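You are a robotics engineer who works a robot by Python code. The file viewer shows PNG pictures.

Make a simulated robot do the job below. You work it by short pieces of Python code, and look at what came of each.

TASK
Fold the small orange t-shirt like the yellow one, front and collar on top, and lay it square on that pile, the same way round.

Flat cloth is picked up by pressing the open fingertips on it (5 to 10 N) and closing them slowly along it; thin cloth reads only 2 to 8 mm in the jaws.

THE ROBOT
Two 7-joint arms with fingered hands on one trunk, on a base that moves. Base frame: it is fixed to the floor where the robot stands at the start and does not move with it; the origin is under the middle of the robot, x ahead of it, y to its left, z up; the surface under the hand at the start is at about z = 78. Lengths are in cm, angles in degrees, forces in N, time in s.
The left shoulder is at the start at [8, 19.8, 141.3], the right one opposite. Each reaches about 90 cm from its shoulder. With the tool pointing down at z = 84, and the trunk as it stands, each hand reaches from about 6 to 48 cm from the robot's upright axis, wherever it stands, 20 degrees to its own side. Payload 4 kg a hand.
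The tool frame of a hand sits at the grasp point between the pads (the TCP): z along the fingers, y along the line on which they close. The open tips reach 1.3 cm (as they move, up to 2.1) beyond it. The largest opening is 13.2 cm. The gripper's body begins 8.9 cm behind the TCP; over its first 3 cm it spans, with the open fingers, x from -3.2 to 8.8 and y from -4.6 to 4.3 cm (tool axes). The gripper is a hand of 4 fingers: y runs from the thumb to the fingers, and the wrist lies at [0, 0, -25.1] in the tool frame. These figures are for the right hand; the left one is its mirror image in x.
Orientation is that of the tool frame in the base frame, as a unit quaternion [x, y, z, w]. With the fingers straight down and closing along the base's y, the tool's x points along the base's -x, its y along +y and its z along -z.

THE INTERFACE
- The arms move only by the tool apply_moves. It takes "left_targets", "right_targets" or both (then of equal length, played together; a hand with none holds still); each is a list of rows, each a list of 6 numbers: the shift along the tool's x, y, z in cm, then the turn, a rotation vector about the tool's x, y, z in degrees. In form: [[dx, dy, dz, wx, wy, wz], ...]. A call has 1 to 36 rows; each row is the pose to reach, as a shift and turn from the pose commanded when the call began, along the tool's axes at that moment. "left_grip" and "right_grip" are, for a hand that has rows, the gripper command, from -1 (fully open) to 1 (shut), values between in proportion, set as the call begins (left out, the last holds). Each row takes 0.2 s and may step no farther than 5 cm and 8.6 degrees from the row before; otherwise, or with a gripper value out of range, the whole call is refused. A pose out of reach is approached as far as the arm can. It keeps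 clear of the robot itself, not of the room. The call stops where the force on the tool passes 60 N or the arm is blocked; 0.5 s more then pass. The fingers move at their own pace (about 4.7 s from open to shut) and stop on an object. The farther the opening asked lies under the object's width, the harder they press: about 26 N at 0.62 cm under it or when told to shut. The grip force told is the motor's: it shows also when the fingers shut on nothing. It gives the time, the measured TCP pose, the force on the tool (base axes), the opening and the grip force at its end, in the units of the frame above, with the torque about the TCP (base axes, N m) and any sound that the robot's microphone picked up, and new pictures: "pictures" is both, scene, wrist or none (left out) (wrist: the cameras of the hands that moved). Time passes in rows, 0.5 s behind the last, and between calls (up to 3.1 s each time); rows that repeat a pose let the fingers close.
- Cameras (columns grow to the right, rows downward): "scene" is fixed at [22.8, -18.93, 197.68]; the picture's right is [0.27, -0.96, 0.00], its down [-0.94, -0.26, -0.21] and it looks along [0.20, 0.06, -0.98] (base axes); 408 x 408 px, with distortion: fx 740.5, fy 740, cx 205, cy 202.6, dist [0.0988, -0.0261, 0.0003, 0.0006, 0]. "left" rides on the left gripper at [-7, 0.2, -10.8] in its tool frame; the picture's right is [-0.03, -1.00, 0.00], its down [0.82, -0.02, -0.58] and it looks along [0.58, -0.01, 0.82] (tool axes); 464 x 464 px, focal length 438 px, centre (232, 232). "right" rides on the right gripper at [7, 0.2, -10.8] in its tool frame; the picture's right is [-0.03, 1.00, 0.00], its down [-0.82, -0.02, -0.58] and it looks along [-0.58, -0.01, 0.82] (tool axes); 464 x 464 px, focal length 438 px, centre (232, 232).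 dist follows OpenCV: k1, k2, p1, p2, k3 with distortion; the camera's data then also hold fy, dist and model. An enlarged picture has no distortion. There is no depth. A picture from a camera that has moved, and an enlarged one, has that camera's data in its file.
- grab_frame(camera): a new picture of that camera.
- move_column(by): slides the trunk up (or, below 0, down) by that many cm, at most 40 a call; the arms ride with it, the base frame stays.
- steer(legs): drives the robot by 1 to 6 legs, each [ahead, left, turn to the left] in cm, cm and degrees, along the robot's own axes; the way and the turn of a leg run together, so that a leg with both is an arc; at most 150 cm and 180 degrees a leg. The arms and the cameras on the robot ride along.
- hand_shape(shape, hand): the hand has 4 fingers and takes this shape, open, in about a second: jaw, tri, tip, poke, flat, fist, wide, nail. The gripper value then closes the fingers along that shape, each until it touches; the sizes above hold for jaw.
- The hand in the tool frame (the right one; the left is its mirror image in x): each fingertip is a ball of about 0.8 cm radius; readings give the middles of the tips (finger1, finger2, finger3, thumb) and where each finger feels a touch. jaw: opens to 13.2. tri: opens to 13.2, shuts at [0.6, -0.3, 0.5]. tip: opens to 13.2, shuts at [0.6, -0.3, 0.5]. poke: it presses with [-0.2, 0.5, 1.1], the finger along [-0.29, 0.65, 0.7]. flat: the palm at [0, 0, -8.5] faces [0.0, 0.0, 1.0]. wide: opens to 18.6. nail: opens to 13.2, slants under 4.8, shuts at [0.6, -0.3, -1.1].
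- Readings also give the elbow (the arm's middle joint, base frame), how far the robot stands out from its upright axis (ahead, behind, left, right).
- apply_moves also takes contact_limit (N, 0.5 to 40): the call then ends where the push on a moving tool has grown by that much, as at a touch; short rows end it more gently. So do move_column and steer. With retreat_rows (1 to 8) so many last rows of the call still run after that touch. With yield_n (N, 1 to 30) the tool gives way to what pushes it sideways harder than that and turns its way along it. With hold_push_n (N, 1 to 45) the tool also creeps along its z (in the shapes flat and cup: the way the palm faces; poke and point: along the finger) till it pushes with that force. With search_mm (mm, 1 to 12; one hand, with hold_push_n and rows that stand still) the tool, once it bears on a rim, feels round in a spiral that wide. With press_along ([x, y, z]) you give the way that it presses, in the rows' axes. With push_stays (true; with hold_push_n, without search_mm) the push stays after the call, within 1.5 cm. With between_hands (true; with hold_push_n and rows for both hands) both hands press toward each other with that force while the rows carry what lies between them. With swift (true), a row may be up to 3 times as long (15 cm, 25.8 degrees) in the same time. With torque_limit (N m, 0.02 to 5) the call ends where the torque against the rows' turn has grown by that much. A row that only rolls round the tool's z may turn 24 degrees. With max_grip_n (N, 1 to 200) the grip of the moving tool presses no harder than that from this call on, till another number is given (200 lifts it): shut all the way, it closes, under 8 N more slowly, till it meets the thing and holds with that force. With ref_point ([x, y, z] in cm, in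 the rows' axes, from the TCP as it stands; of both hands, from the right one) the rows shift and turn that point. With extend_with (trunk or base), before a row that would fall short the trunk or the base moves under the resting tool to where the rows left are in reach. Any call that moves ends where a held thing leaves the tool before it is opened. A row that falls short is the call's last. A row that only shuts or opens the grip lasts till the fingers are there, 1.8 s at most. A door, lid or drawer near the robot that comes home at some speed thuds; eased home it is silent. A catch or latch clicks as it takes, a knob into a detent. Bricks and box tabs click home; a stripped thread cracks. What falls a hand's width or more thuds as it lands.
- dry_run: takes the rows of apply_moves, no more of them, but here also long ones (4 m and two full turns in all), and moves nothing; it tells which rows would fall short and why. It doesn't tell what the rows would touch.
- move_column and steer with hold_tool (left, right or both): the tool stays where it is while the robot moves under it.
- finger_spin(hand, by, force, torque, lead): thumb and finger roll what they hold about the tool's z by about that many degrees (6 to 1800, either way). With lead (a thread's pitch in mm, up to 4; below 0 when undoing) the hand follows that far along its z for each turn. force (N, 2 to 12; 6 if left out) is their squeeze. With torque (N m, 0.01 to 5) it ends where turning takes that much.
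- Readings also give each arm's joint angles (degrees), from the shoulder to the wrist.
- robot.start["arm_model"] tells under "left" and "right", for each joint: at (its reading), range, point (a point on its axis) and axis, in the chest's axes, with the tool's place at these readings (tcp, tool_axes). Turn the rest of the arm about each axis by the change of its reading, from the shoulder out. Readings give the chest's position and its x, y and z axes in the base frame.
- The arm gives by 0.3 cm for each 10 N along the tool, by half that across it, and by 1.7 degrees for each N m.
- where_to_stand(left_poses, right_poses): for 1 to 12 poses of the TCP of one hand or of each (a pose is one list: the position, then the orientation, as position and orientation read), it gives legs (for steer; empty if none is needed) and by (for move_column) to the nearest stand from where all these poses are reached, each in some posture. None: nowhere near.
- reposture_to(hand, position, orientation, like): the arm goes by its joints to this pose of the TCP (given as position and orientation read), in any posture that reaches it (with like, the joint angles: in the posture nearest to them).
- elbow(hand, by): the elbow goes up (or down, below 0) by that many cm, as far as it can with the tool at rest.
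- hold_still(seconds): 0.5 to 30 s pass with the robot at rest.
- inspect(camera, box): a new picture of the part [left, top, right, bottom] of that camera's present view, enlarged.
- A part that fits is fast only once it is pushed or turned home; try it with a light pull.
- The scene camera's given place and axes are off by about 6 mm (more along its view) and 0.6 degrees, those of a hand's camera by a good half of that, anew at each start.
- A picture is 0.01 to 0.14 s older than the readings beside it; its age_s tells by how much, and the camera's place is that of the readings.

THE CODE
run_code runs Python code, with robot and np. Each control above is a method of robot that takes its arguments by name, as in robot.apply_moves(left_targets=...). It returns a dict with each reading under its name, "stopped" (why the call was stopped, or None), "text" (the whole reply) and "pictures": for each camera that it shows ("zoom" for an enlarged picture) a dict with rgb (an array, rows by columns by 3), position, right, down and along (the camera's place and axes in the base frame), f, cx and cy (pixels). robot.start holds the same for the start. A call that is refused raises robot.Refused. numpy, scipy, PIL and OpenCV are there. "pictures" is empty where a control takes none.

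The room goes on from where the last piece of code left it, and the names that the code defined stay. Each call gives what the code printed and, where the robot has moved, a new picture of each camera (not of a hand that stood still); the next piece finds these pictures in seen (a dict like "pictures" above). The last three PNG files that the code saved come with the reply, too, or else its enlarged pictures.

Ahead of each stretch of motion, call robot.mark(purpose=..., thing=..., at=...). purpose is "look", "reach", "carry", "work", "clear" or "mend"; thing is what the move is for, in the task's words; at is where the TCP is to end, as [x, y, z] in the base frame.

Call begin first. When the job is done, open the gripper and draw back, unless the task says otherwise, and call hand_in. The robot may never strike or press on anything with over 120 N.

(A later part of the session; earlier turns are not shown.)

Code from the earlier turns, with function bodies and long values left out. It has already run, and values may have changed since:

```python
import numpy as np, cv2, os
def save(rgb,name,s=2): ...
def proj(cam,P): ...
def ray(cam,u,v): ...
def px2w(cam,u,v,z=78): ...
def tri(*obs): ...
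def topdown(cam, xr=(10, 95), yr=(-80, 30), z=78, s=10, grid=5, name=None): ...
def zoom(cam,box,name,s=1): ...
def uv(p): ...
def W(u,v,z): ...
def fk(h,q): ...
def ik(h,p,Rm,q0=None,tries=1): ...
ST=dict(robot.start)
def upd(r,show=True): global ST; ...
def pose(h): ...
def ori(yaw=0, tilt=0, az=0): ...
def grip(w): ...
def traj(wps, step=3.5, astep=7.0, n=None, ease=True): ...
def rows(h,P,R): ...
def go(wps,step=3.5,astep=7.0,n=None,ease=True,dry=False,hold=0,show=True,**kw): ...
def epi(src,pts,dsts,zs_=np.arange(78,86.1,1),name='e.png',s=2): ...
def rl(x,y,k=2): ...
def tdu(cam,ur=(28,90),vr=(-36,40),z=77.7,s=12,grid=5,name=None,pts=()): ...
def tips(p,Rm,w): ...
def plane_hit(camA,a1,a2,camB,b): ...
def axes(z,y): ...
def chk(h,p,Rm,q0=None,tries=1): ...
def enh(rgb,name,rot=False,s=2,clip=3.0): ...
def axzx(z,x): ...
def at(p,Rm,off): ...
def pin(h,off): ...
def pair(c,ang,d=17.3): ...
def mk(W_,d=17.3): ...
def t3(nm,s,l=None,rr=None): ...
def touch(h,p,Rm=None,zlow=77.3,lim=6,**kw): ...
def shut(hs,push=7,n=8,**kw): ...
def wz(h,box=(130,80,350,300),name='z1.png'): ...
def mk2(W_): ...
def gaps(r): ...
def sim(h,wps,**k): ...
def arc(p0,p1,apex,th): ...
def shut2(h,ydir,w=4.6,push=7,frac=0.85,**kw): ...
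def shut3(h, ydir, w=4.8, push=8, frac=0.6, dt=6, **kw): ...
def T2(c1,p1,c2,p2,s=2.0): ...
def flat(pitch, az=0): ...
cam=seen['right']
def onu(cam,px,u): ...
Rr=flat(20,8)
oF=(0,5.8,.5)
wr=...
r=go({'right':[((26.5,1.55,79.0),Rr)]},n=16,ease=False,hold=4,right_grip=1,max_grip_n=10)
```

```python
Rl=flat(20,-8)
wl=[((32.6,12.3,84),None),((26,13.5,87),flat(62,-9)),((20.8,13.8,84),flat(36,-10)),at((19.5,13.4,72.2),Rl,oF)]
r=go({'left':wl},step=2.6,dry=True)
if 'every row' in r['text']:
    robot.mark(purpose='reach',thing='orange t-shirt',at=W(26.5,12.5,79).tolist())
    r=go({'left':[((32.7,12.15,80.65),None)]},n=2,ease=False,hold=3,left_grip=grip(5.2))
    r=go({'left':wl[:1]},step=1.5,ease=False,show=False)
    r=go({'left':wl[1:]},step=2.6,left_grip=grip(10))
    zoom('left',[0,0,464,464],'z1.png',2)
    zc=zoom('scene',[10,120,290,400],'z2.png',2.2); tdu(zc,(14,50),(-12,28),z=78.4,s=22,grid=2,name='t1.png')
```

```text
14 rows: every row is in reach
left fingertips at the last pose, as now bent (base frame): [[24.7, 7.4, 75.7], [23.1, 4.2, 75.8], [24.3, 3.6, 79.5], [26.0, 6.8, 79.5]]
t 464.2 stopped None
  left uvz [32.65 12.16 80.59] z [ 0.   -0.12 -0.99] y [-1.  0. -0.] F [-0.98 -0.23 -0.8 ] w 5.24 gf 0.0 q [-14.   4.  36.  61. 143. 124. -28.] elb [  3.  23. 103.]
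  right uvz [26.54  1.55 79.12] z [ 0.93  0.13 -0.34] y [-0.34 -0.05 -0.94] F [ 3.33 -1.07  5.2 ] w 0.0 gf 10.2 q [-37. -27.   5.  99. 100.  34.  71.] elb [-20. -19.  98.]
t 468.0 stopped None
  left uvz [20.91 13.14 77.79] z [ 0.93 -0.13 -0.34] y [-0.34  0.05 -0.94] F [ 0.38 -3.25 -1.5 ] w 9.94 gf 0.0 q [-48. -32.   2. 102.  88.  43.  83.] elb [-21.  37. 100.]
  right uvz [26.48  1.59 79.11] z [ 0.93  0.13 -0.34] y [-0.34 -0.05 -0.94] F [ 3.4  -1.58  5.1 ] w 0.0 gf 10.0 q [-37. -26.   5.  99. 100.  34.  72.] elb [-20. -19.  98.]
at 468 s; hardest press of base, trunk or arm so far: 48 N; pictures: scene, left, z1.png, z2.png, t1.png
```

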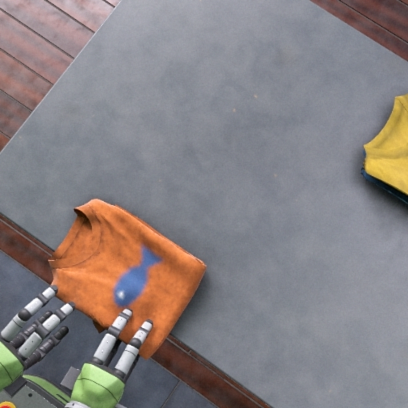

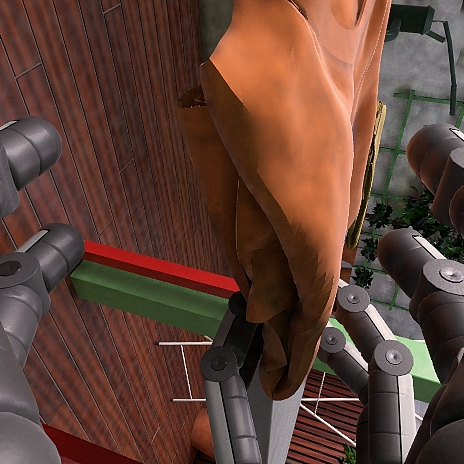

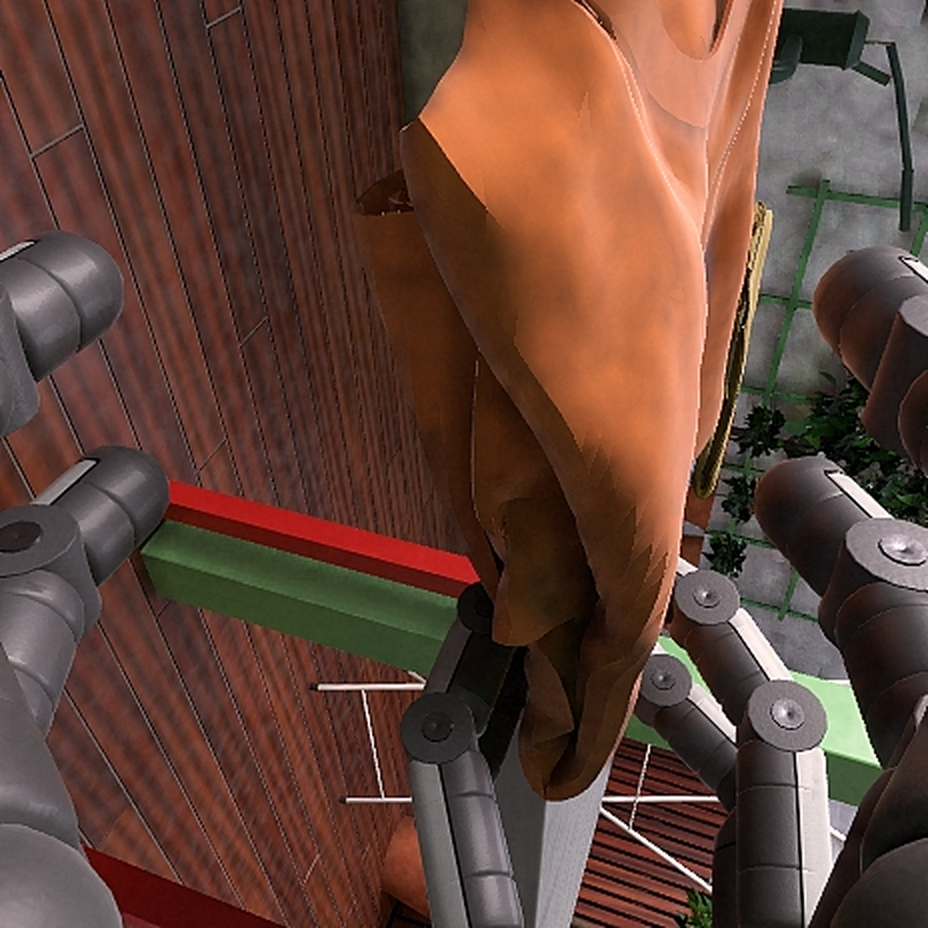

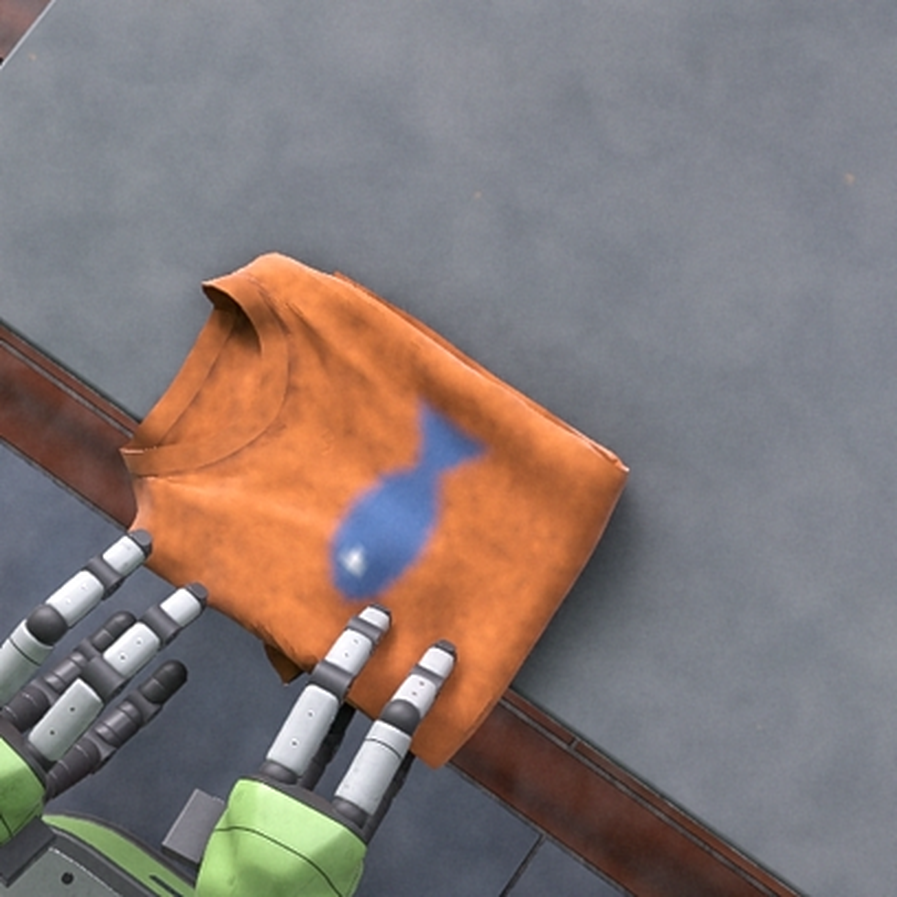

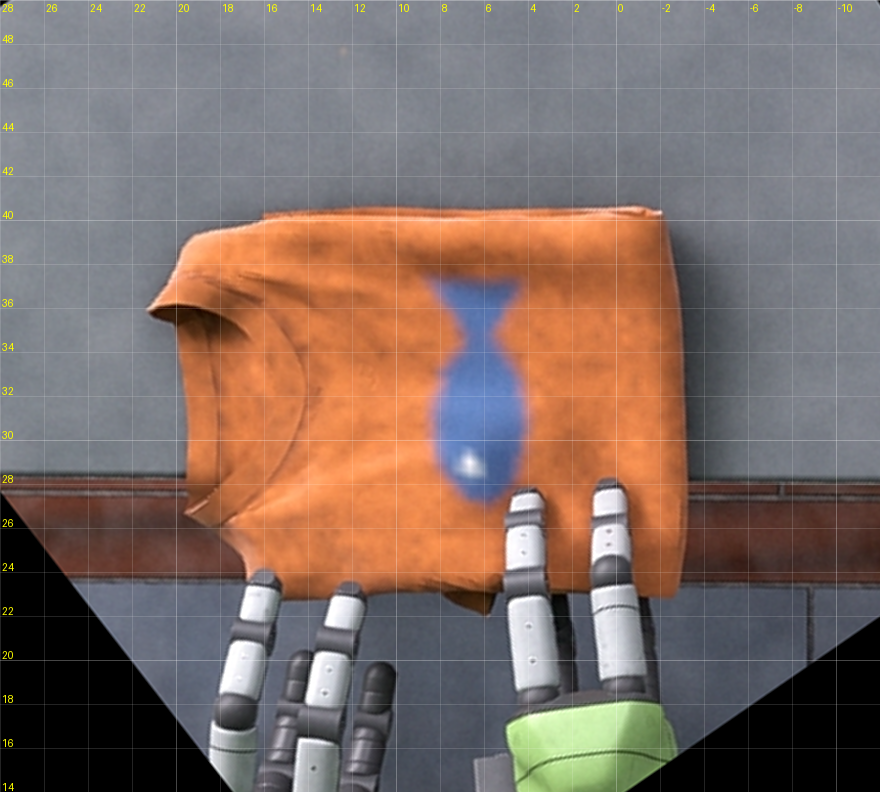

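```python
cam=seen['left']
for name,px in [('hem corner',(177,106)),('hem end',(200,87)),('bottom edge',(200,180)),('shoulder',(208,60))]:
    print(name,px,[onu(cam,px,u).tolist() for u in (23.5,24.5,25.5,26.5)])
wl=[at((24,12.9,71.3),Rl,oF),at((28,12.5,71.5),Rl,oF),at((28,12.5,73.1),Rl,oF),at((26.6,12.6,74.6),Rl,oF),at((26.4,12.6,76.2),Rl,oF)]
r=go({'left':wl},step=1.2,dry=True)
```

```text
hem corner (177, 106) [[23.5, 14.9, 75.0], [24.5, 14.4, 74.5], [25.5, 13.8, 74.0], [26.5, 13.2, 73.4]]
hem end (200, 87) [[23.5, 15.7, 75.9], [24.5, 15.2, 75.4], [25.5, 14.7, 75.0], [26.5, 14.2, 74.5]]
bottom edge (200, 180) [[23.5, 12.1, 75.6], [24.5, 11.3, 75.1], [25.5, 10.5, 74.6], [26.5, 9.7, 74.2]]
shoulder (208, 60) [[23.5, 16.6, 76.2], [24.5, 16.1, 75.8], [25.5, 15.7, 75.3], [26.5, 15.3, 74.9]]
14 rows: every row is in reach
left fingertips at the last pose, as now bent (base frame): [[30.0, 4.9, 76.3], [28.4, 1.7, 76.2], [31.9, -0.1, 87.1], [33.6, 3.2, 87.1]]
at 468 s; hardest press of base, trunk or arm so far: 48 N; pictures: scene
```

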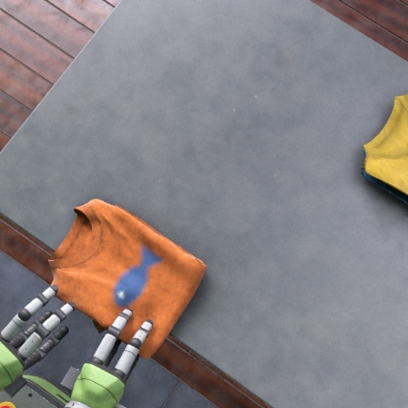

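```python
wl=[at((24,12.7,71.3),Rl,oF),at((28,12.2,71.5),Rl,oF),at((28,12.2,73.1),Rl,oF),at((26.6,12.3,74.6),Rl,oF),at((26.4,12.3,76.2),Rl,oF)]
r=go({'left':wl+[((26.5,12.25,79.1),Rl)]},step=1.2,dry=True)
if 'every row' in r['text']:
    r=go({'left':wl},step=1.0,contact_limit=10)
    zoom('left',[0,0,464,464],'z2.png',2)
    if not r['stopped']:
        r=go({'left':[((26.5,12.25,79.1),Rl)]},n=16,ease=False,hold=4,left_grip=1,max_grip_n=10)
        gaps(r);print(ST['left_fingertips'])
    zoom('left',[0,0,464,464],'z1.png',2)
    zc=zoom('scene',[10,120,290,400],'z3.png',2.2); tdu(zc,(14,50),(-12,28),z=79.3,s=22,grid=2,name='t1.png')
```

```text
17 rows: every row is in reach
left fingertips at the last pose, as now bent (base frame): [[28.6, 5.2, 73.5], [27.0, 2.0, 73.5], [30.6, 0.2, 84.4], [32.3, 3.5, 84.4]]
t 474.3 stopped None
  left uvz [27.92 12.16 81.85] z [ 0.93 -0.13 -0.34] y [-0.34  0.05 -0.94] F [ 1.71 -3.75 -1.7 ] w 9.94 gf 0.1 q [-35. -30.  11. 100. 109.  33.  61.] elb [-20.  32.  98.]
  right uvz [26.48  1.58 79.11] z [ 0.93  0.13 -0.34] y [-0.34 -0.05 -0.94] F [ 3.49 -1.55  5.  ] w 0.0 gf 9.9 q [-37. -26.   5.  99. 100.  34.  72.] elb [-20. -19.  98.]
t 478.6 stopped None
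  left uvz [26.56 12.2  79.13] z [ 0.93 -0.13 -0.34] y [-0.34  0.05 -0.94] F [ 2.14 -2.54 -0.8 ] w 0.0 gf 10.0 q [-37. -28.   7.  98.  99.  33.  72.] elb [-20.  33.  98.]
  right uvz [26.48  1.58 79.11] z [ 0.93  0.13 -0.34] y [-0.34 -0.05 -0.94] F [ 3.43 -1.67  5.2 ] w 0.0 gf 9.7 q [-37. -26.   5.  99. 100.  34.  72.] elb [-20. -19.  98.]
left gaps [1.81 2.46]
right gaps [1.93 2.29]
[[-1.75, 0.99, 0.66], [1.79, 1.19, 0.61], [1.76, -1.27, 0.75], [-1.92, -0.82, 0.61]]
at 479 s; hardest press of base, trunk or arm so far: 48 N; pictures: scene, left, z1.png, z3.png, t1.png
```

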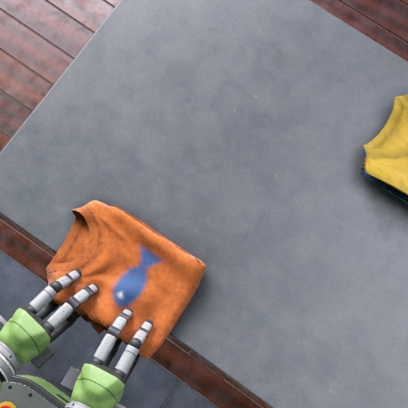

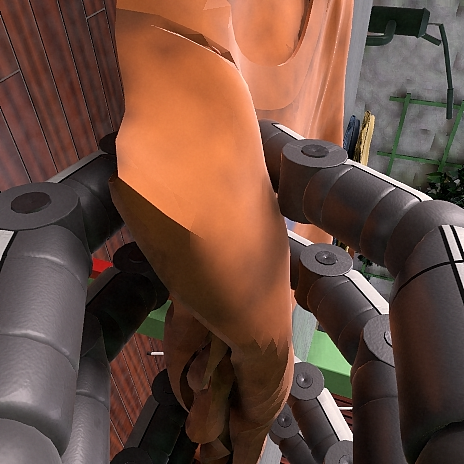

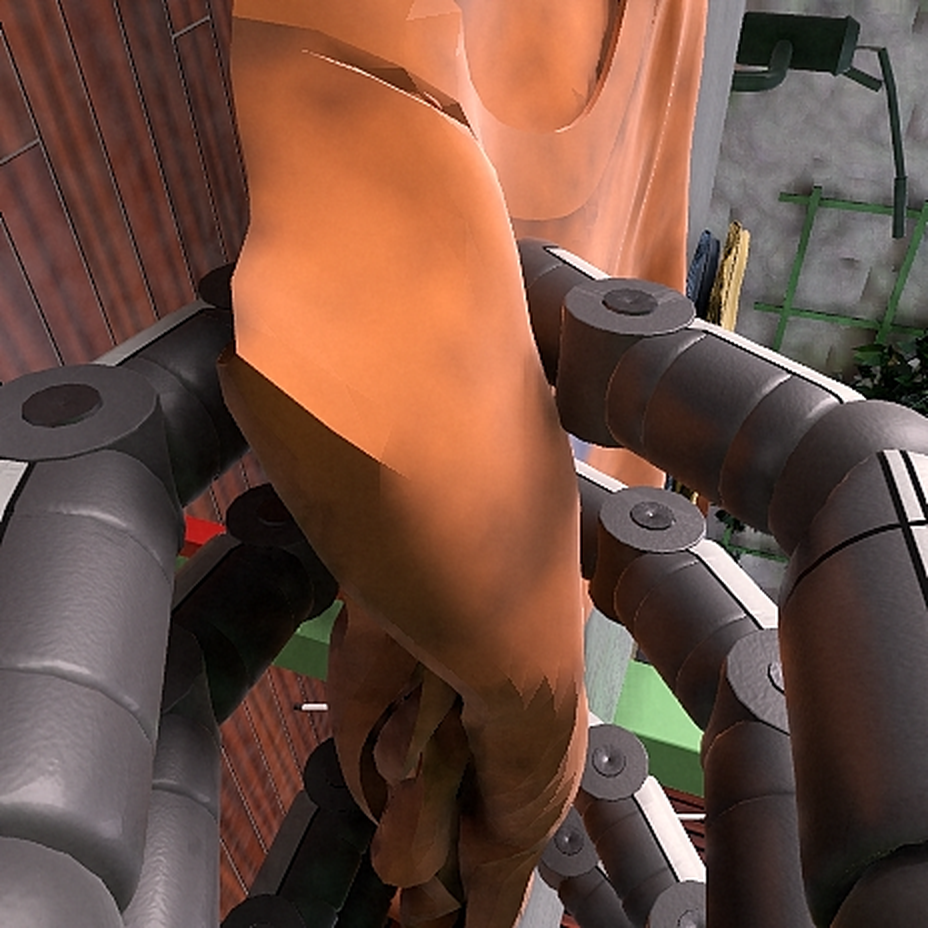

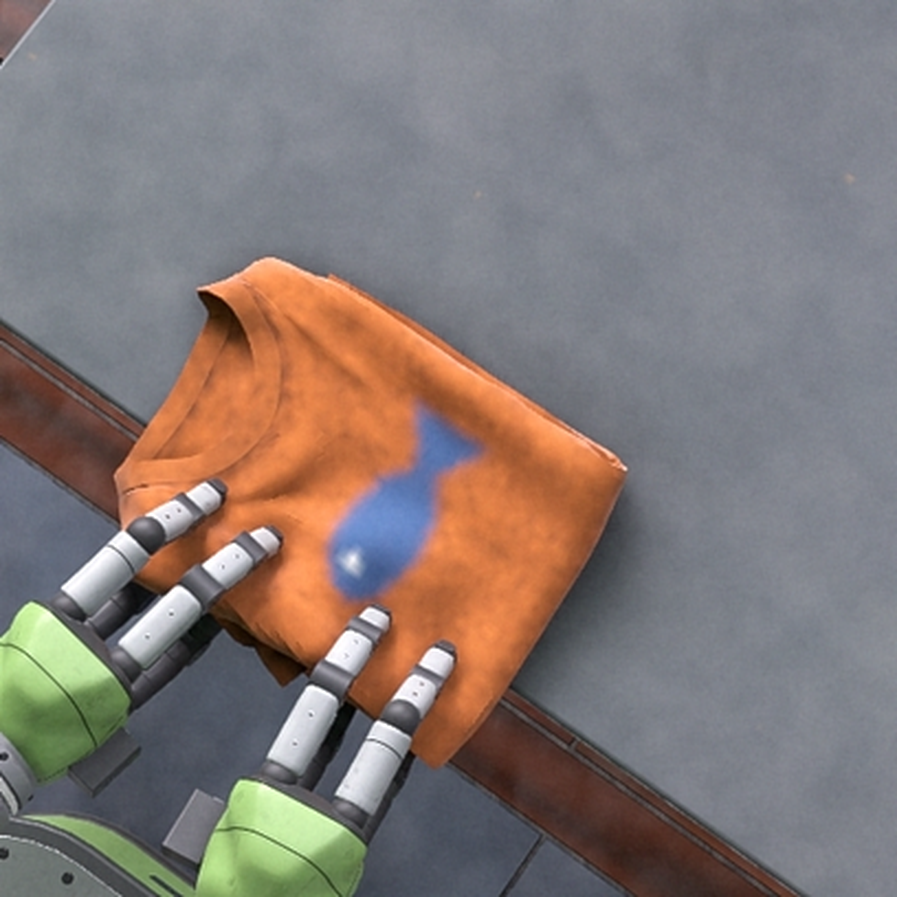

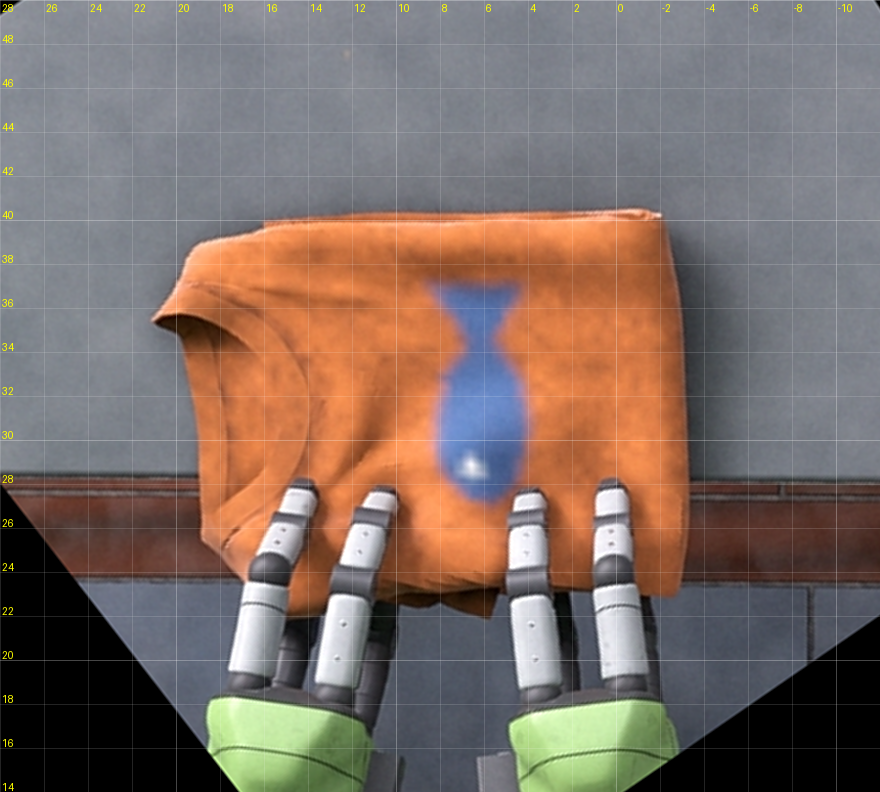

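```python
for ch in [(3,-13,130)]:
    for h,v,az,v1 in (('right',-30,8,1.58),('left',-19.4,-8,12.2)):
        sim(h,[((30+22.5,v1-20,86),flat(20,az)),((38+22.5,v1-20-3,97),flat(20,az)),((81.5,v,97),flat(20,az)),((80,v,92),flat(24,az)),((71,v,84),flat(42,az)),((64,v,84),flat(42,az))],chest=ch,p0=np.array([26.5+22.5,v1-20,79]),r0=pose(h)[1])
def both(u,v,z,p,d=10.62): return {'left':((u,v+d/2,z),flat(p,-8)),'right':((u,v-d/2,z),flat(p,8))}
def path(L):
    B=[both(*a) for a in L];return {h:[b[h] for b in B] for h in ('left','right')}
lift=path([(26.8,6.89,81.6,20),(29,6.89,86,20),(33,6.5,90.5,19),(38,4,97,18)])
r=go(lift,step=1.6,dry=True)
```

```text
right [ 52.5 -18.4  86. ] maxerr 0.0 end 0.0 q [-31. -30.  16. 104. 124.  35.  43.] elbow [  3. -37.  98.] wrist [ 29. -22.  95.]
right [ 60.5 -21.4  97. ] maxerr 0.0 end 0.0 q [-17. -26.  31. 105. 155.  48.   0.] elbow [  8. -33.  99.] wrist [ 37. -25. 106.]
right [ 81.5 -30.   97. ] maxerr 4.0 end 4.0 q [ -5.  30. -12.  90. 162.  45.  -8.] elbow [ 28. -31. 101.] wrist [ 58. -29. 106.]
right [ 80. -30.  92.] maxerr 4.0 end 3.9 q [ -5.  27. -12.  87. 162.  43.  -7.] elbow [ 26. -31. 100.] wrist [ 57. -29. 103.]
right [ 71. -30.  84.] maxerr 3.7 end 2.1 q [ -3.  19. -12.  96. 162.  67. -22.] elbow [ 22. -32.  98.] wrist [ 53. -30. 102.]
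right [ 64. -30.  84.] maxerr 2.0 end 1.6 q [ -3.   8. -12. 111. 162.  70. -23.] elbow [ 15. -32.  96.] wrist [ 46. -31. 101.]
left [52.5 -7.8 86. ] maxerr 0.0 end 0.0 q [-32. -32.  19. 102. 122.  35.  44.] elbow [ 3. 12. 99.] wrist [29. -5. 95.]
left [ 60.5 -10.8  97. ] maxerr 0.0 end 0.0 q [-29. -23.  33. 100. 138.  52.  14.] elbow [11.  7. 99.] wrist [ 37.  -8. 106.]
left [ 81.5 -19.4  97. ] maxerr 0.0 end 0.0 q [-26.  27.  17.  54. 138.  38.  25.] elbow [ 30.  -3. 105.] wrist [ 58. -16. 106.]
left [ 80.  -19.4  92. ] maxerr 0.0 end 0.0 q [-26.  26.  14.  52. 137.  37.  27.] elbow [ 30.  -3. 105.] wrist [ 57. -16. 102.]
left [ 71.  -19.4  84. ] maxerr 0.0 end 0.0 q [-30.  15.  21.  57. 143.  58.  13.] elbow [ 26.  -2. 102.] wrist [ 53. -17. 101.]
left [ 64.  -19.4  84. ] maxerr 0.0 end 0.0 q [-34.   1.  27.  71. 139.  65.  14.] elbow [ 20.   1. 100.] wrist [ 46. -17. 101.]
16 rows: every row is in reach
left fingertips at the last pose, as now bent (base frame): [[40.1, -2.0, 95.8], [38.4, -5.2, 95.8], [39.2, -5.6, 98.0], [40.6, -2.2, 97.5]]
right fingertips at the last pose, as now bent (base frame): [[35.5, -15.4, 95.8], [36.1, -11.9, 95.7], [36.9, -12.0, 97.9], [36.0, -15.5, 97.6]]
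at 479 s; hardest press of base, trunk or arm so far: 48 N; pictures: scene
```

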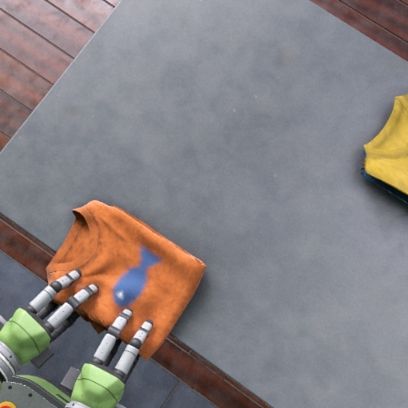

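```python
for ch in [(3,-20,130),(3,-24,130),(3,-24,125)]:
    print(ch)
    for h,v,az,v1 in (('right',-30,8,1.58),('left',-19.4,-8,12.2)):
        o=ch[1]-7
        sim(h,[((38+22.5,v1+o-1,97),flat(18,az)),((81.5,v,97),flat(18,az)),((80,v,92),flat(24,az)),((71,v,84),flat(42,az)),((64,v,84),flat(42,az))],chest=ch,p0=np.array([26.5+22.5,v1+o,79]),r0=pose(h)[1])
```

```text
(3, -20, 130)
right [ 60.5 -26.4  97. ] maxerr 0.0 end 0.0 q [-21. -26.  30. 104. 148.  45.   8.] elbow [  9. -40.  98.] wrist [ 37. -30. 105.]
right [ 81.5 -30.   97. ] maxerr 1.5 end 1.5 q [-10.  30. -12.  87. 162.  38.  -2.] elbow [ 28. -37. 101.] wrist [ 58. -32. 105.]
right [ 80. -30.  92.] maxerr 1.5 end 1.4 q [-10.  29. -12.  84. 162.  41.  -4.] elbow [ 27. -37. 100.] wrist [ 57. -32. 102.]
right [ 71. -30.  84.] maxerr 1.2 end 0.0 q [-10.  20. -12.  94. 161.  63. -15.] elbow [ 22. -38.  98.] wrist [ 53. -33. 101.]
right [ 64. -30.  84.] maxerr 0.0 end 0.0 q [-12.   8. -11. 108. 159.  67. -14.] elbow [ 16. -39.  96.] wrist [ 46. -33. 101.]
left [ 60.5 -15.8  97. ] maxerr 0.0 end 0.0 q [-25. -25.  33. 101. 142.  47.  14.] elbow [10.  0. 99.] wrist [ 37. -12. 105.]
left [ 81.5 -19.4  97. ] maxerr 0.0 end 0.0 q [-19.  19.  21.  59. 150.  34.  14.] elbow [ 29.  -6. 103.] wrist [ 58. -16. 105.]
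left [ 80.  -19.4  92. ] maxerr 0.0 end 0.0 q [-19.  18.  20.  57. 151.  36.  12.] elbow [ 28.  -6. 103.] wrist [ 57. -16. 102.]
left [ 71.  -19.4  84. ] maxerr 0.0 end 0.0 q [-22.   7.  26.  63. 151.  58.   3.] elbow [ 24.  -5. 101.] wrist [ 53. -17. 101.]
left [ 64.  -19.4  84. ] maxerr 0.0 end 0.0 q [-26.  -8.  31.  76. 147.  63.   5.] elbow [18. -4. 99.] wrist [ 46. -17. 101.]
(3, -24, 130)
right [ 60.5 -30.4  97. ] maxerr 0.0 end 0.0 q [-21. -26.  30. 104. 148.  45.   8.] elbow [  9. -44.  98.] wrist [ 37. -34. 105.]
right [ 81.5 -30.   97. ] maxerr 0.1 end 0.1 q [-13.  28.  -5.  81. 162.  37.  -1.] elbow [ 28. -40. 101.] wrist [ 58. -33. 105.]
right [ 80. -30.  92.] maxerr 0.1 end 0.0 q [-13.  30. -12.  82. 162.  40.  -2.] elbow [ 27. -40. 101.] wrist [ 57. -33. 102.]
right [ 71. -30.  84.] maxerr 0.0 end 0.0 q [-15.  21. -12.  92. 157.  63.  -9.] elbow [ 23. -40.  98.] wrist [ 53. -33. 101.]
right [ 64. -30.  84.] maxerr 0.0 end 0.0 q [-18.   9. -11. 106. 153.  67.  -7.] elbow [ 17. -42.  97.] wrist [ 46. -33. 101.]
left [ 60.5 -19.8  97. ] maxerr 0.0 end 0.0 q [-25. -25.  33. 101. 142.  47.  14.] elbow [10. -4. 99.] wrist [ 37. -16. 105.]
left [ 81.5 -19.4  97. ] maxerr 0.0 end 0.0 q [-14.  16.  23.  62. 159.  33.   4.] elbow [ 28.  -9. 103.] wrist [ 58. -16. 105.]
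left [ 80.  -19.4  92. ] maxerr 0.0 end 0.0 q [-15.  15.  22.  60. 159.  36.   3.] elbow [ 28.  -8. 102.] wrist [ 57. -16. 102.]
left [ 71.  -19.4  84. ] maxerr 0.0 end 0.0 q [-17.   3.  28.  66. 156.  58.  -4.] elbow [ 23.  -8. 101.] wrist [ 53. -17. 101.]
left [ 64.  -19.4  84. ] maxerr 0.0 end 0.0 q [-20. -11.  32.  79. 152.  62.  -2.] elbow [17. -6. 99.] wrist [ 46. -17. 101.]
(3, -24, 125)
right [ 60.5 -30.4  97. ] maxerr 0.0 end 0.0 q [-21. -26.  35. 108. 149.  55.   1.] elbow [ 10. -44.  94.] wrist [ 37. -34. 105.]
right [ 81.5 -30.   97. ] maxerr 0.0 end 0.0 q [-12.  15.  25.  68. 162.  43.  -4.] elbow [ 28. -40.  98.] wrist [ 58. -33. 105.]
right [ 80. -30.  92.] maxerr 0.0 end 0.0 q [-13.  14.  24.  67. 161.  46.  -5.] elbow [ 28. -40.  98.] wrist [ 57. -33. 102.]
right [ 71. -30.  84.] maxerr 0.0 end 0.0 q [-15.   2.  30.  73. 155.  68. -11.] elbow [ 23. -40.  96.] wrist [ 53. -33. 101.]
right [ 64. -30.  84.] maxerr 0.0 end 0.0 q [-18. -12.  34.  87. 152.  72. -10.] elbow [ 17. -42.  94.] wrist [ 46. -33. 101.]
left [ 60.5 -19.8  97. ] maxerr 0.0 end 0.0 q [-25. -26.  38. 104. 143.  56.   6.] elbow [11. -4. 94.] wrist [ 37. -16. 105.]
left [ 81.5 -19.4  97. ] maxerr 0.0 end 0.0 q [-14.  15.  27.  66. 159.  42.  -1.] elbow [29. -9. 99.] wrist [ 58. -16. 105.]
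left [ 80.  -19.4  92. ] maxerr 0.0 end 0.0 q [-15.  13.  27.  64. 159.  45.  -2.] elbow [28. -9. 98.] wrist [ 57. -16. 102.]
left [ 71.  -19.4  84. ] maxerr 0.0 end 0.0 q [-17.   2.  33.  70. 154.  67.  -8.] elbow [23. -8. 96.] wrist [ 53. -17. 101.]
left [ 64.  -19.4  84. ] maxerr 0.0 end 0.0 q [-20. -12.  37.  83. 150.  72.  -7.] elbow [17. -6. 95.] wrist [ 46. -17. 101.]
at 479 s; hardest press of base, trunk or arm so far: 48 N; pictures: none, as the robot has not moved
```

```python
def both(u,v,z,p,d=10.62,az=7.3): return {'left':((u,v+d/2,z),flat(p,-az)),'right':((u,v-d/2,z),flat(p,az))}
lift=path([(26.7,6.89,81.8,20),(28.8,6.89,86,20),(32.5,6.89,90.5,19),(38,6.89,96.5,18)])
r=go(lift,step=1.6,dry=True)
if 'every row' in r['text']:
    robot.mark(purpose='carry',thing='orange t-shirt',at=W(71,-30,84).tolist())
    r=go(lift,step=1.6);gaps(r)
    zc=zoom('scene',[40,150,260,370],'z1.png',2.2)
```

```text
16 rows: every row is in reach
left fingertips at the last pose, as now bent (base frame): [[41.0, 0.7, 95.3], [39.4, -2.5, 95.2], [40.1, -2.9, 97.5], [41.5, 0.5, 97.0]]
right fingertips at the last pose, as now bent (base frame): [[36.4, -12.7, 95.3], [37.1, -9.1, 95.2], [37.9, -9.3, 97.3], [36.9, -12.8, 97.1]]
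t 482.4 stopped None
  left uvz [38.07 12.25 96.45] z [ 0.94 -0.12 -0.31] y [-0.31  0.04 -0.95] F [ 0.69 -2.93 -2.3 ] w 0.0 gf 10.1 q [-24. -26.  32. 101. 143.  46.  14.] elb [-13.  27.  99.]
  right uvz [38.01  1.67 96.41] z [ 0.94  0.13 -0.31] y [-0.31 -0.04 -0.95] F [ 1.57 -1.79  1.9 ] w 0.0 gf 10.0 q [-24. -24.  28. 104. 143.  46.  13.] elb [-13. -14.  98.]
left gaps [1.81 2.29]
right gaps [1.93 2.29]
at 483 s; hardest press of base, trunk or arm so far: 48 N; pictures: scene, right, left, z1.png
```

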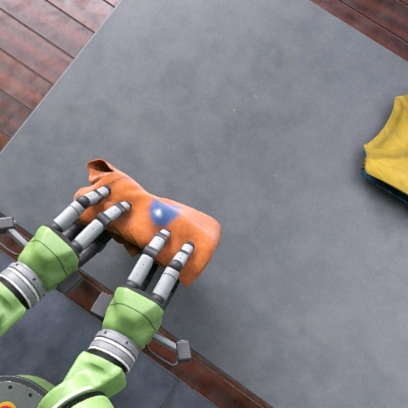

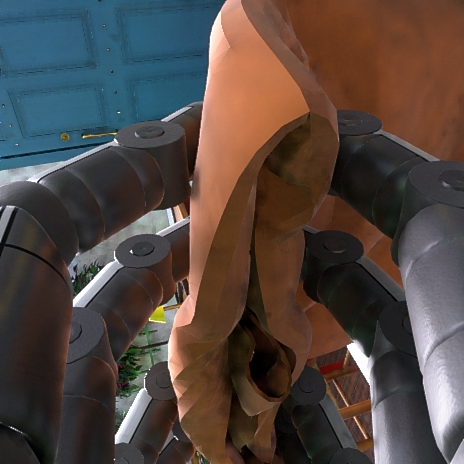

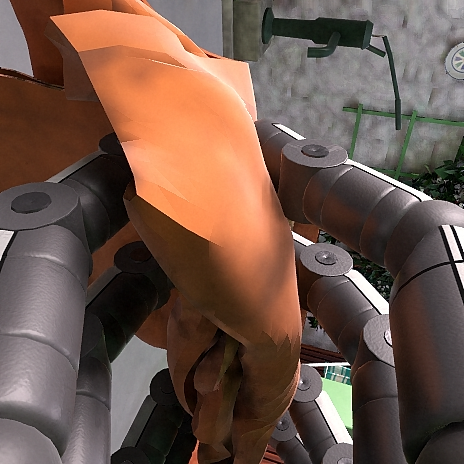

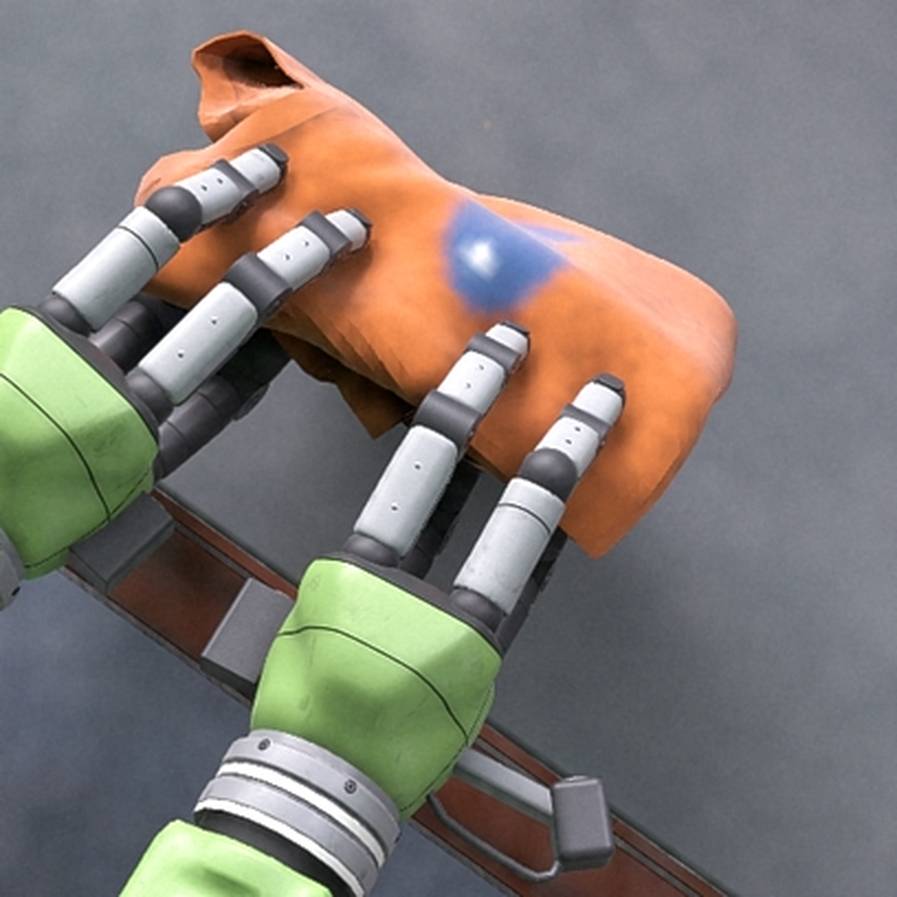

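```python
c0=uv(list(ST['robot x, y, heading'][:2])+[0]);print(c0)
r=upd(robot.steer(legs=[[float(5.8-c0[0]),float(-24.6-c0[1]),0]]));gaps(r)
print(uv(list(ST['robot x, y, heading'][:2])+[0]),ST['robot x, y, heading'])
zc=zoom('scene',[258,90,408,330],'z1.png',2.2)
```

```text
[-19.45   7.01   0.  ]
t 485.5 stopped None
  left uvz [ 62.88 -19.62  96.53] z [ 0.94 -0.12 -0.31] y [-0.31  0.04 -0.95] F [ 1.8 -3.4 -2.2] w 0.0 gf 9.7 q [-24. -26.  32. 101. 143.  46.  14.] elb [12. -5. 99.]
  right uvz [ 62.83 -30.27  96.57] z [ 0.94  0.12 -0.31] y [-0.31 -0.05 -0.95] F [ 2.92 -0.79  2.  ] w 0.0 gf 10.2 q [-24. -24.  28. 104. 143.  46.  13.] elb [ 12. -46.  98.]
left gaps [1.81 2.29]
right gaps [1.93 2.29]
[  5.31 -25.14   0.  ] [-3.16, -25.5, -19.3]
at 486 s; hardest press of base, trunk or arm so far: 48 N; pictures: scene, right, left, z1.png
```

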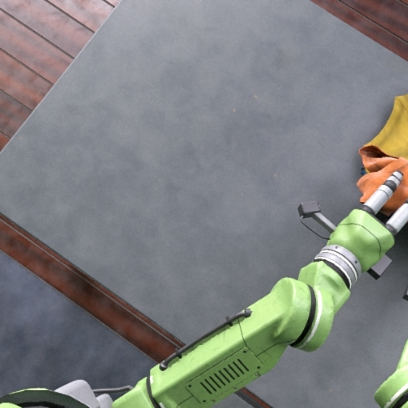

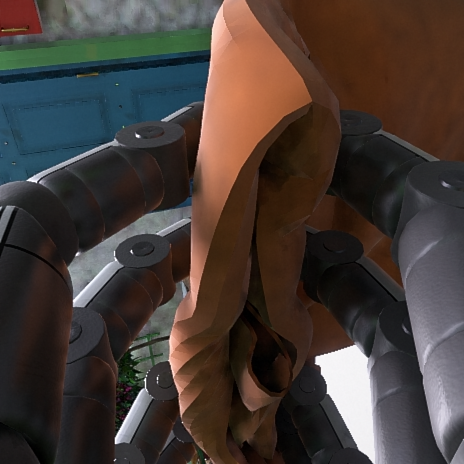

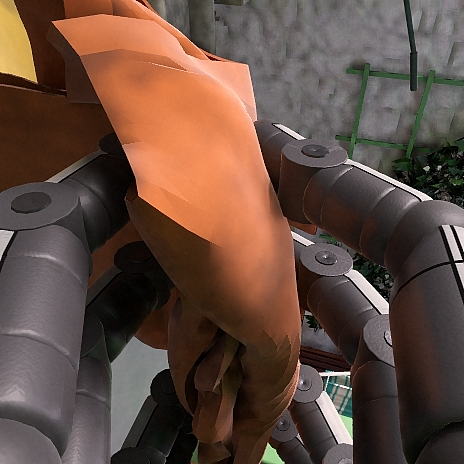

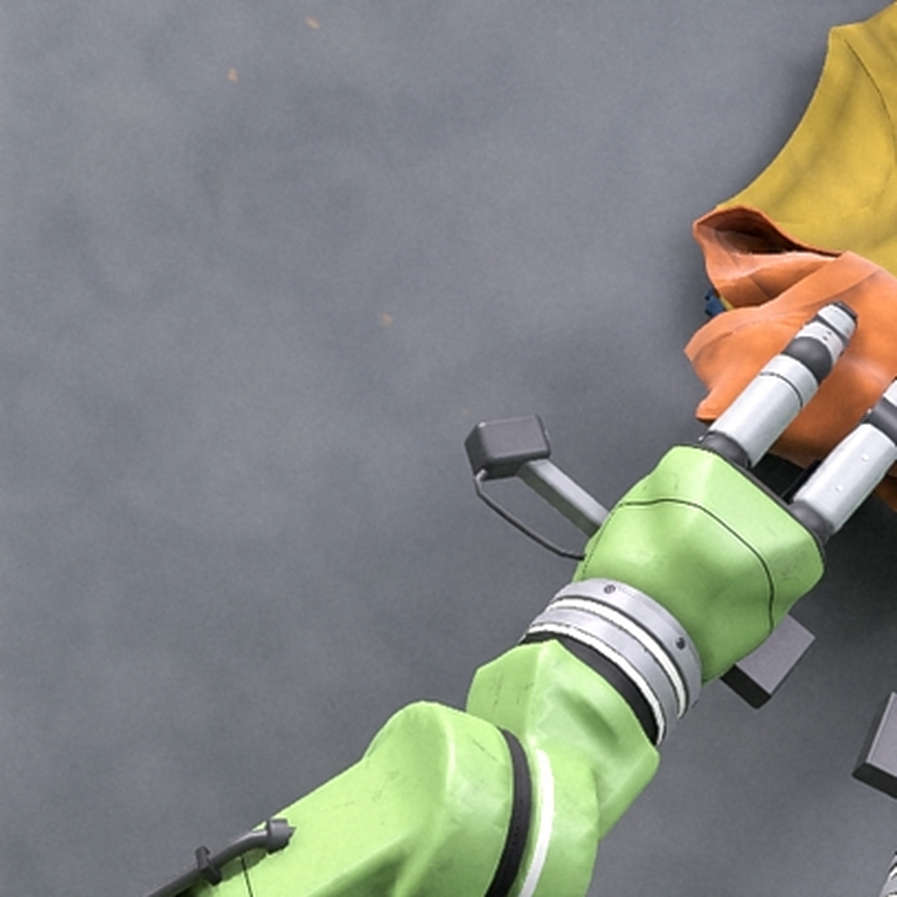

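```python
vc=-24.7
over=path([(70,vc,98,18),(80,vc,97.8,18),(82.2,vc,96.2,19),(81.3,vc,94.2,22),(78.5,vc,92.7,30),(75.9,vc,90.8,37),(73.6,vc,88.4,41),(71.9,vc,85.9,41)])
fin=path([(71.0,vc,84.0,40)])
r=go({h:over[h]+fin[h] for h in over},step=1.8,dry=True)
if 'every row' in r['text']:
    r=go({h:over[h][:3] for h in over},step=2.2,show=False)
    if not r['stopped']:
        r=go({h:over[h][3:] for h in over},step=1.2,astep=4);gaps(r)
    zc=zoom('scene',[308,70,408,240],'z1.png',2.2)
    tdu(zc,(60,90),(-28,-4),z=82.5,s=28,grid=2,name='t1.png')
```

```text
24 rows: every row is in reach
left fingertips at the last pose, as now bent (base frame): [[61.6, -40.0, 82.8], [59.9, -43.2, 82.7], [61.4, -43.9, 84.5], [62.6, -40.4, 84.2]]
right fingertips at the last pose, as now bent (base frame): [[56.9, -53.4, 82.7], [57.6, -49.9, 82.6], [59.1, -50.2, 84.3], [58.1, -53.7, 84.2]]
t 492.6 stopped None
  left uvz [ 71.91 -19.32  85.92] z [ 0.75 -0.1  -0.65] y [-0.65  0.09 -0.76] F [ 1.54 -2.64 -1.6 ] w 0.02 gf 9.7 q [-16.  -3.  32.  72. 155.  61.  -6.] elb [ 23.  -8. 100.]
  right uvz [ 71.84 -29.92  85.95] z [ 0.75  0.09 -0.66] y [-0.65 -0.08 -0.75] F [ 2.36 -1.62  2.5 ] w 0.0 gf 10.1 q [-18.  -0.  28.  74. 153.  63.  -4.] elb [ 24. -42. 100.]
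left gaps [1.96 2.43]
right gaps [1.93 2.41]
at 493 s; hardest press of base, trunk or arm so far: 48 N; pictures: scene, right, left, z1.png, t1.png
```

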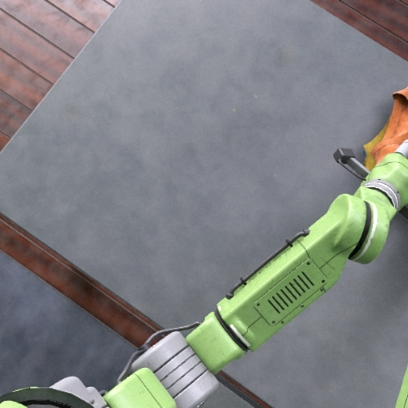

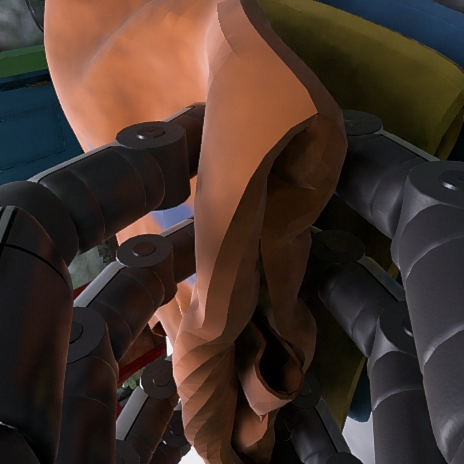

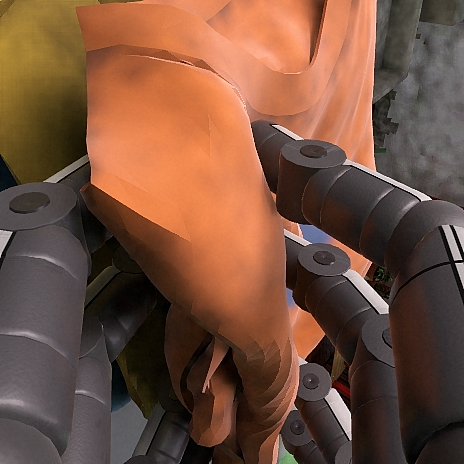

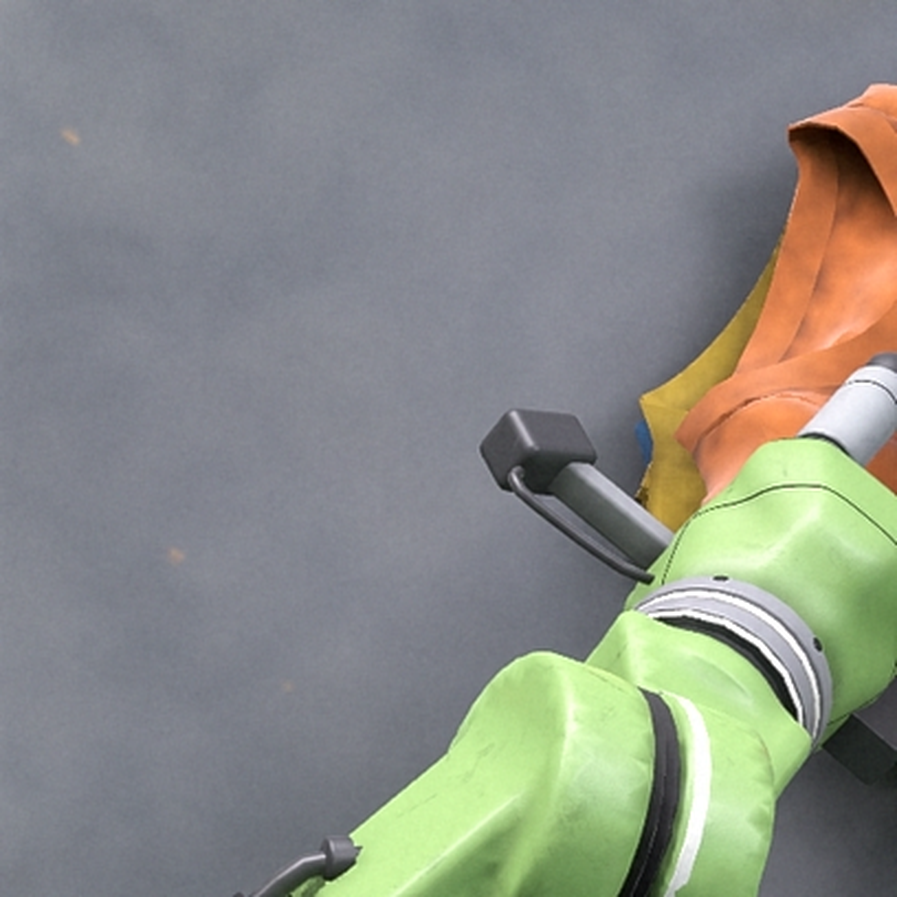

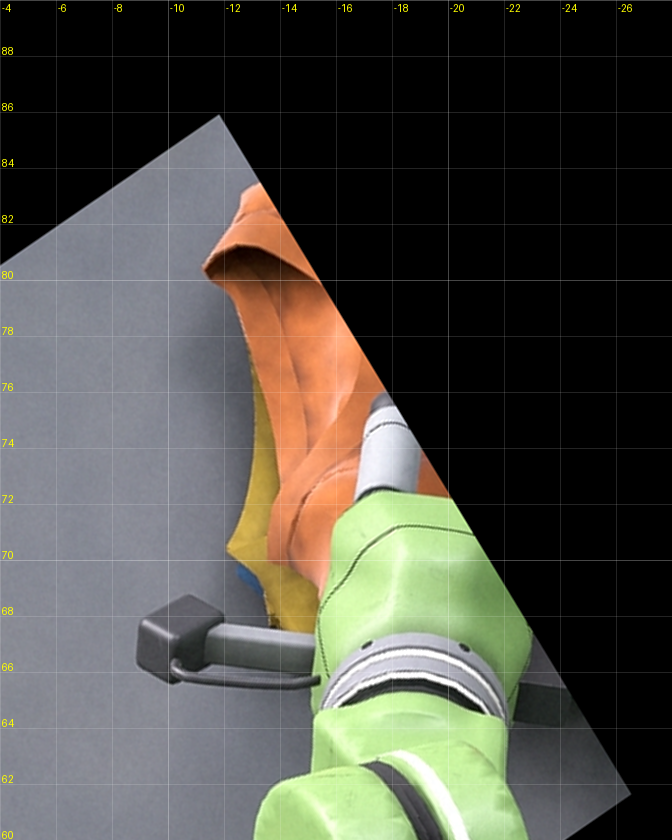

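```python
cr=seen['right'];cl=seen['left']
def onz(cam,px,z):
    o,d=ray(cam,*px);o=uv(o);d=uv(d);return (o+d*(z-o[2])/d[2]).round(1)
for nm,px,z in [('yellow fold',(300,8),81),('yellow fold',(400,45),81),('yellow fold',(460,78),81),('yellow near',(455,145),81),('blue',(440,50),79.2)]:
    print(nm,onz(cr,px,z))
for nm,px in [('orange fold side',(45,40)),('orange fold',(222,5)),('orange corner',(330,110))]:
    print(nm,[onz(cr,px,z).tolist() for z in (83,84,85,86,87)])
save(enh(cr['rgb']) if 'enh' in globals() else cr['rgb'],'z1.png',2)
save(cl['rgb'],'z2.png',2)
```

```text
yellow fold [ 74.5 -34.3  81. ]
yellow fold [ 70.7 -34.2  81. ]
yellow fold [ 68.9 -33.9  81. ]
yellow near [ 68.3 -32.2  81. ]
blue [ 70.4 -33.9  79.2]
orange fold side [[91.9, -29.0, 83.0], [89.2, -29.9, 84.0], [86.4, -30.8, 85.0], [83.7, -31.7, 86.0], [80.9, -32.6, 87.0]]
orange fold [[76.0, -34.3, 83.0], [74.9, -34.7, 84.0], [73.7, -35.0, 85.0], [72.5, -35.4, 86.0], [71.4, -35.8, 87.0]]
orange corner [[71.2, -32.7, 83.0], [70.5, -33.2, 84.0], [69.9, -33.7, 85.0], [69.2, -34.3, 86.0], [68.5, -34.8, 87.0]]
Traceback (most recent call last):
  File "code150", line 8, in <module>
    save(enh(cr['rgb']) if 'enh' in globals() else cr['rgb'],'z1.png',2)
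         ~~~^^^^^^^^^^^
TypeError: enh() missing 1 required positional argument: 'name'
at 493 s; hardest press of base, trunk or arm so far: 48 N; pictures: none, as the robot has not moved
```

```python
fin=path([(71.25,vc,83.9,41)])
r=go(fin,step=0.6,ease=False,contact_limit=6)
pr=uv(pose('right')[0]);Rr=pose('right')[1]
up=-uv(Rr.apply([0,1,0]))
robot.mark(purpose='clear',thing='orange t-shirt',at=W(60,-32,90).tolist())
p1=pr+up*0.9
wr=[(tuple(p1+[-3.5,-0.3,0.0]),None),(tuple(p1+[-7,-0.6,0.0]),None),((61,-32,88),flat(48,7))]
r2=go({'right':[(tuple(p1),None)]+wr},step=1.2,dry=True)
if 'every row' in r2['text']:
    r=go({'right':[(tuple(p1),None)]},n=4,ease=False,hold=1,right_grip=grip(2.6))
    print(ST['right_fingertips'])
    if ST['right_gripper_width']>1.8:
        r=go({'right':wr},step=1.2,astep=4)
    zc=zoom('scene',[308,70,408,240],'z1.png',2.2)
```

```text
t 494.1 stopped None
  left uvz [ 71.22 -19.4   84.16] z [ 0.75 -0.1  -0.66] y [-0.65  0.08 -0.75] F [ 0.7  -3.57  2.8 ] w 0.0 gf 9.7 q [-16.  -3.  30.  72. 155.  59.  -3.] elb [ 23.  -8. 100.]
  right uvz [ 71.24 -30.06  84.08] z [ 0.75  0.1  -0.65] y [-0.65 -0.08 -0.76] F [ 1.91 -0.93  5.9 ] w 0.0 gf 10.6 q [-18.  -1.  26.  74. 154.  59.  -2.] elb [ 23. -42. 100.]
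13 rows: every row is in reach
right fingertips at the last pose, as now bent (base frame): [[46.6, -51.8, 86.7], [47.2, -48.3, 86.5], [48.9, -48.6, 88.0], [47.9, -52.1, 88.0]]
t 495.7 stopped None
  left uvz [ 71.21 -19.39  84.09] z [ 0.75 -0.1  -0.66] y [-0.65  0.08 -0.75] F [ 0.73 -3.34  1.6 ] w 0.0 gf 10.1 q [-16.  -3.  30.  72. 155.  58.  -3.] elb [ 23.  -8. 100.]
  right uvz [ 71.84 -30.    84.7 ] z [ 0.75  0.1  -0.66] y [-0.65 -0.08 -0.75] F [ 2.1  -1.18  6.  ] w 2.86 gf 0.1 q [-18.   0.  26.  73. 154.  60.  -3.] elb [ 24. -42. 100.]
[[1.75, 2.26, 0.52], [-1.81, 2.29, 0.61], [-1.82, -2.17, 0.49], [1.86, -2.15, 0.52]]
t 498.6 stopped None
  left uvz [ 71.21 -19.4   84.15] z [ 0.75 -0.1  -0.66] y [-0.65  0.08 -0.75] F [-0.29 -3.17  2.8 ] w 0.0 gf 10.0 q [-16.  -3.  30.  72. 155.  59.  -3.] elb [ 23.  -8. 100.]
  right uvz [ 61.01 -32.01  87.91] z [ 0.67  0.08 -0.74] y [-0.73 -0.1  -0.67] F [ 1.85 -1.37  1.8 ] w 2.68 gf 0.2 q [-20. -20.  38.  93. 148.  82. -11.] elb [ 16. -44.  99.]
at 499 s; hardest press of base, trunk or arm so far: 48 N; pictures: scene, right, left, z1.png
```

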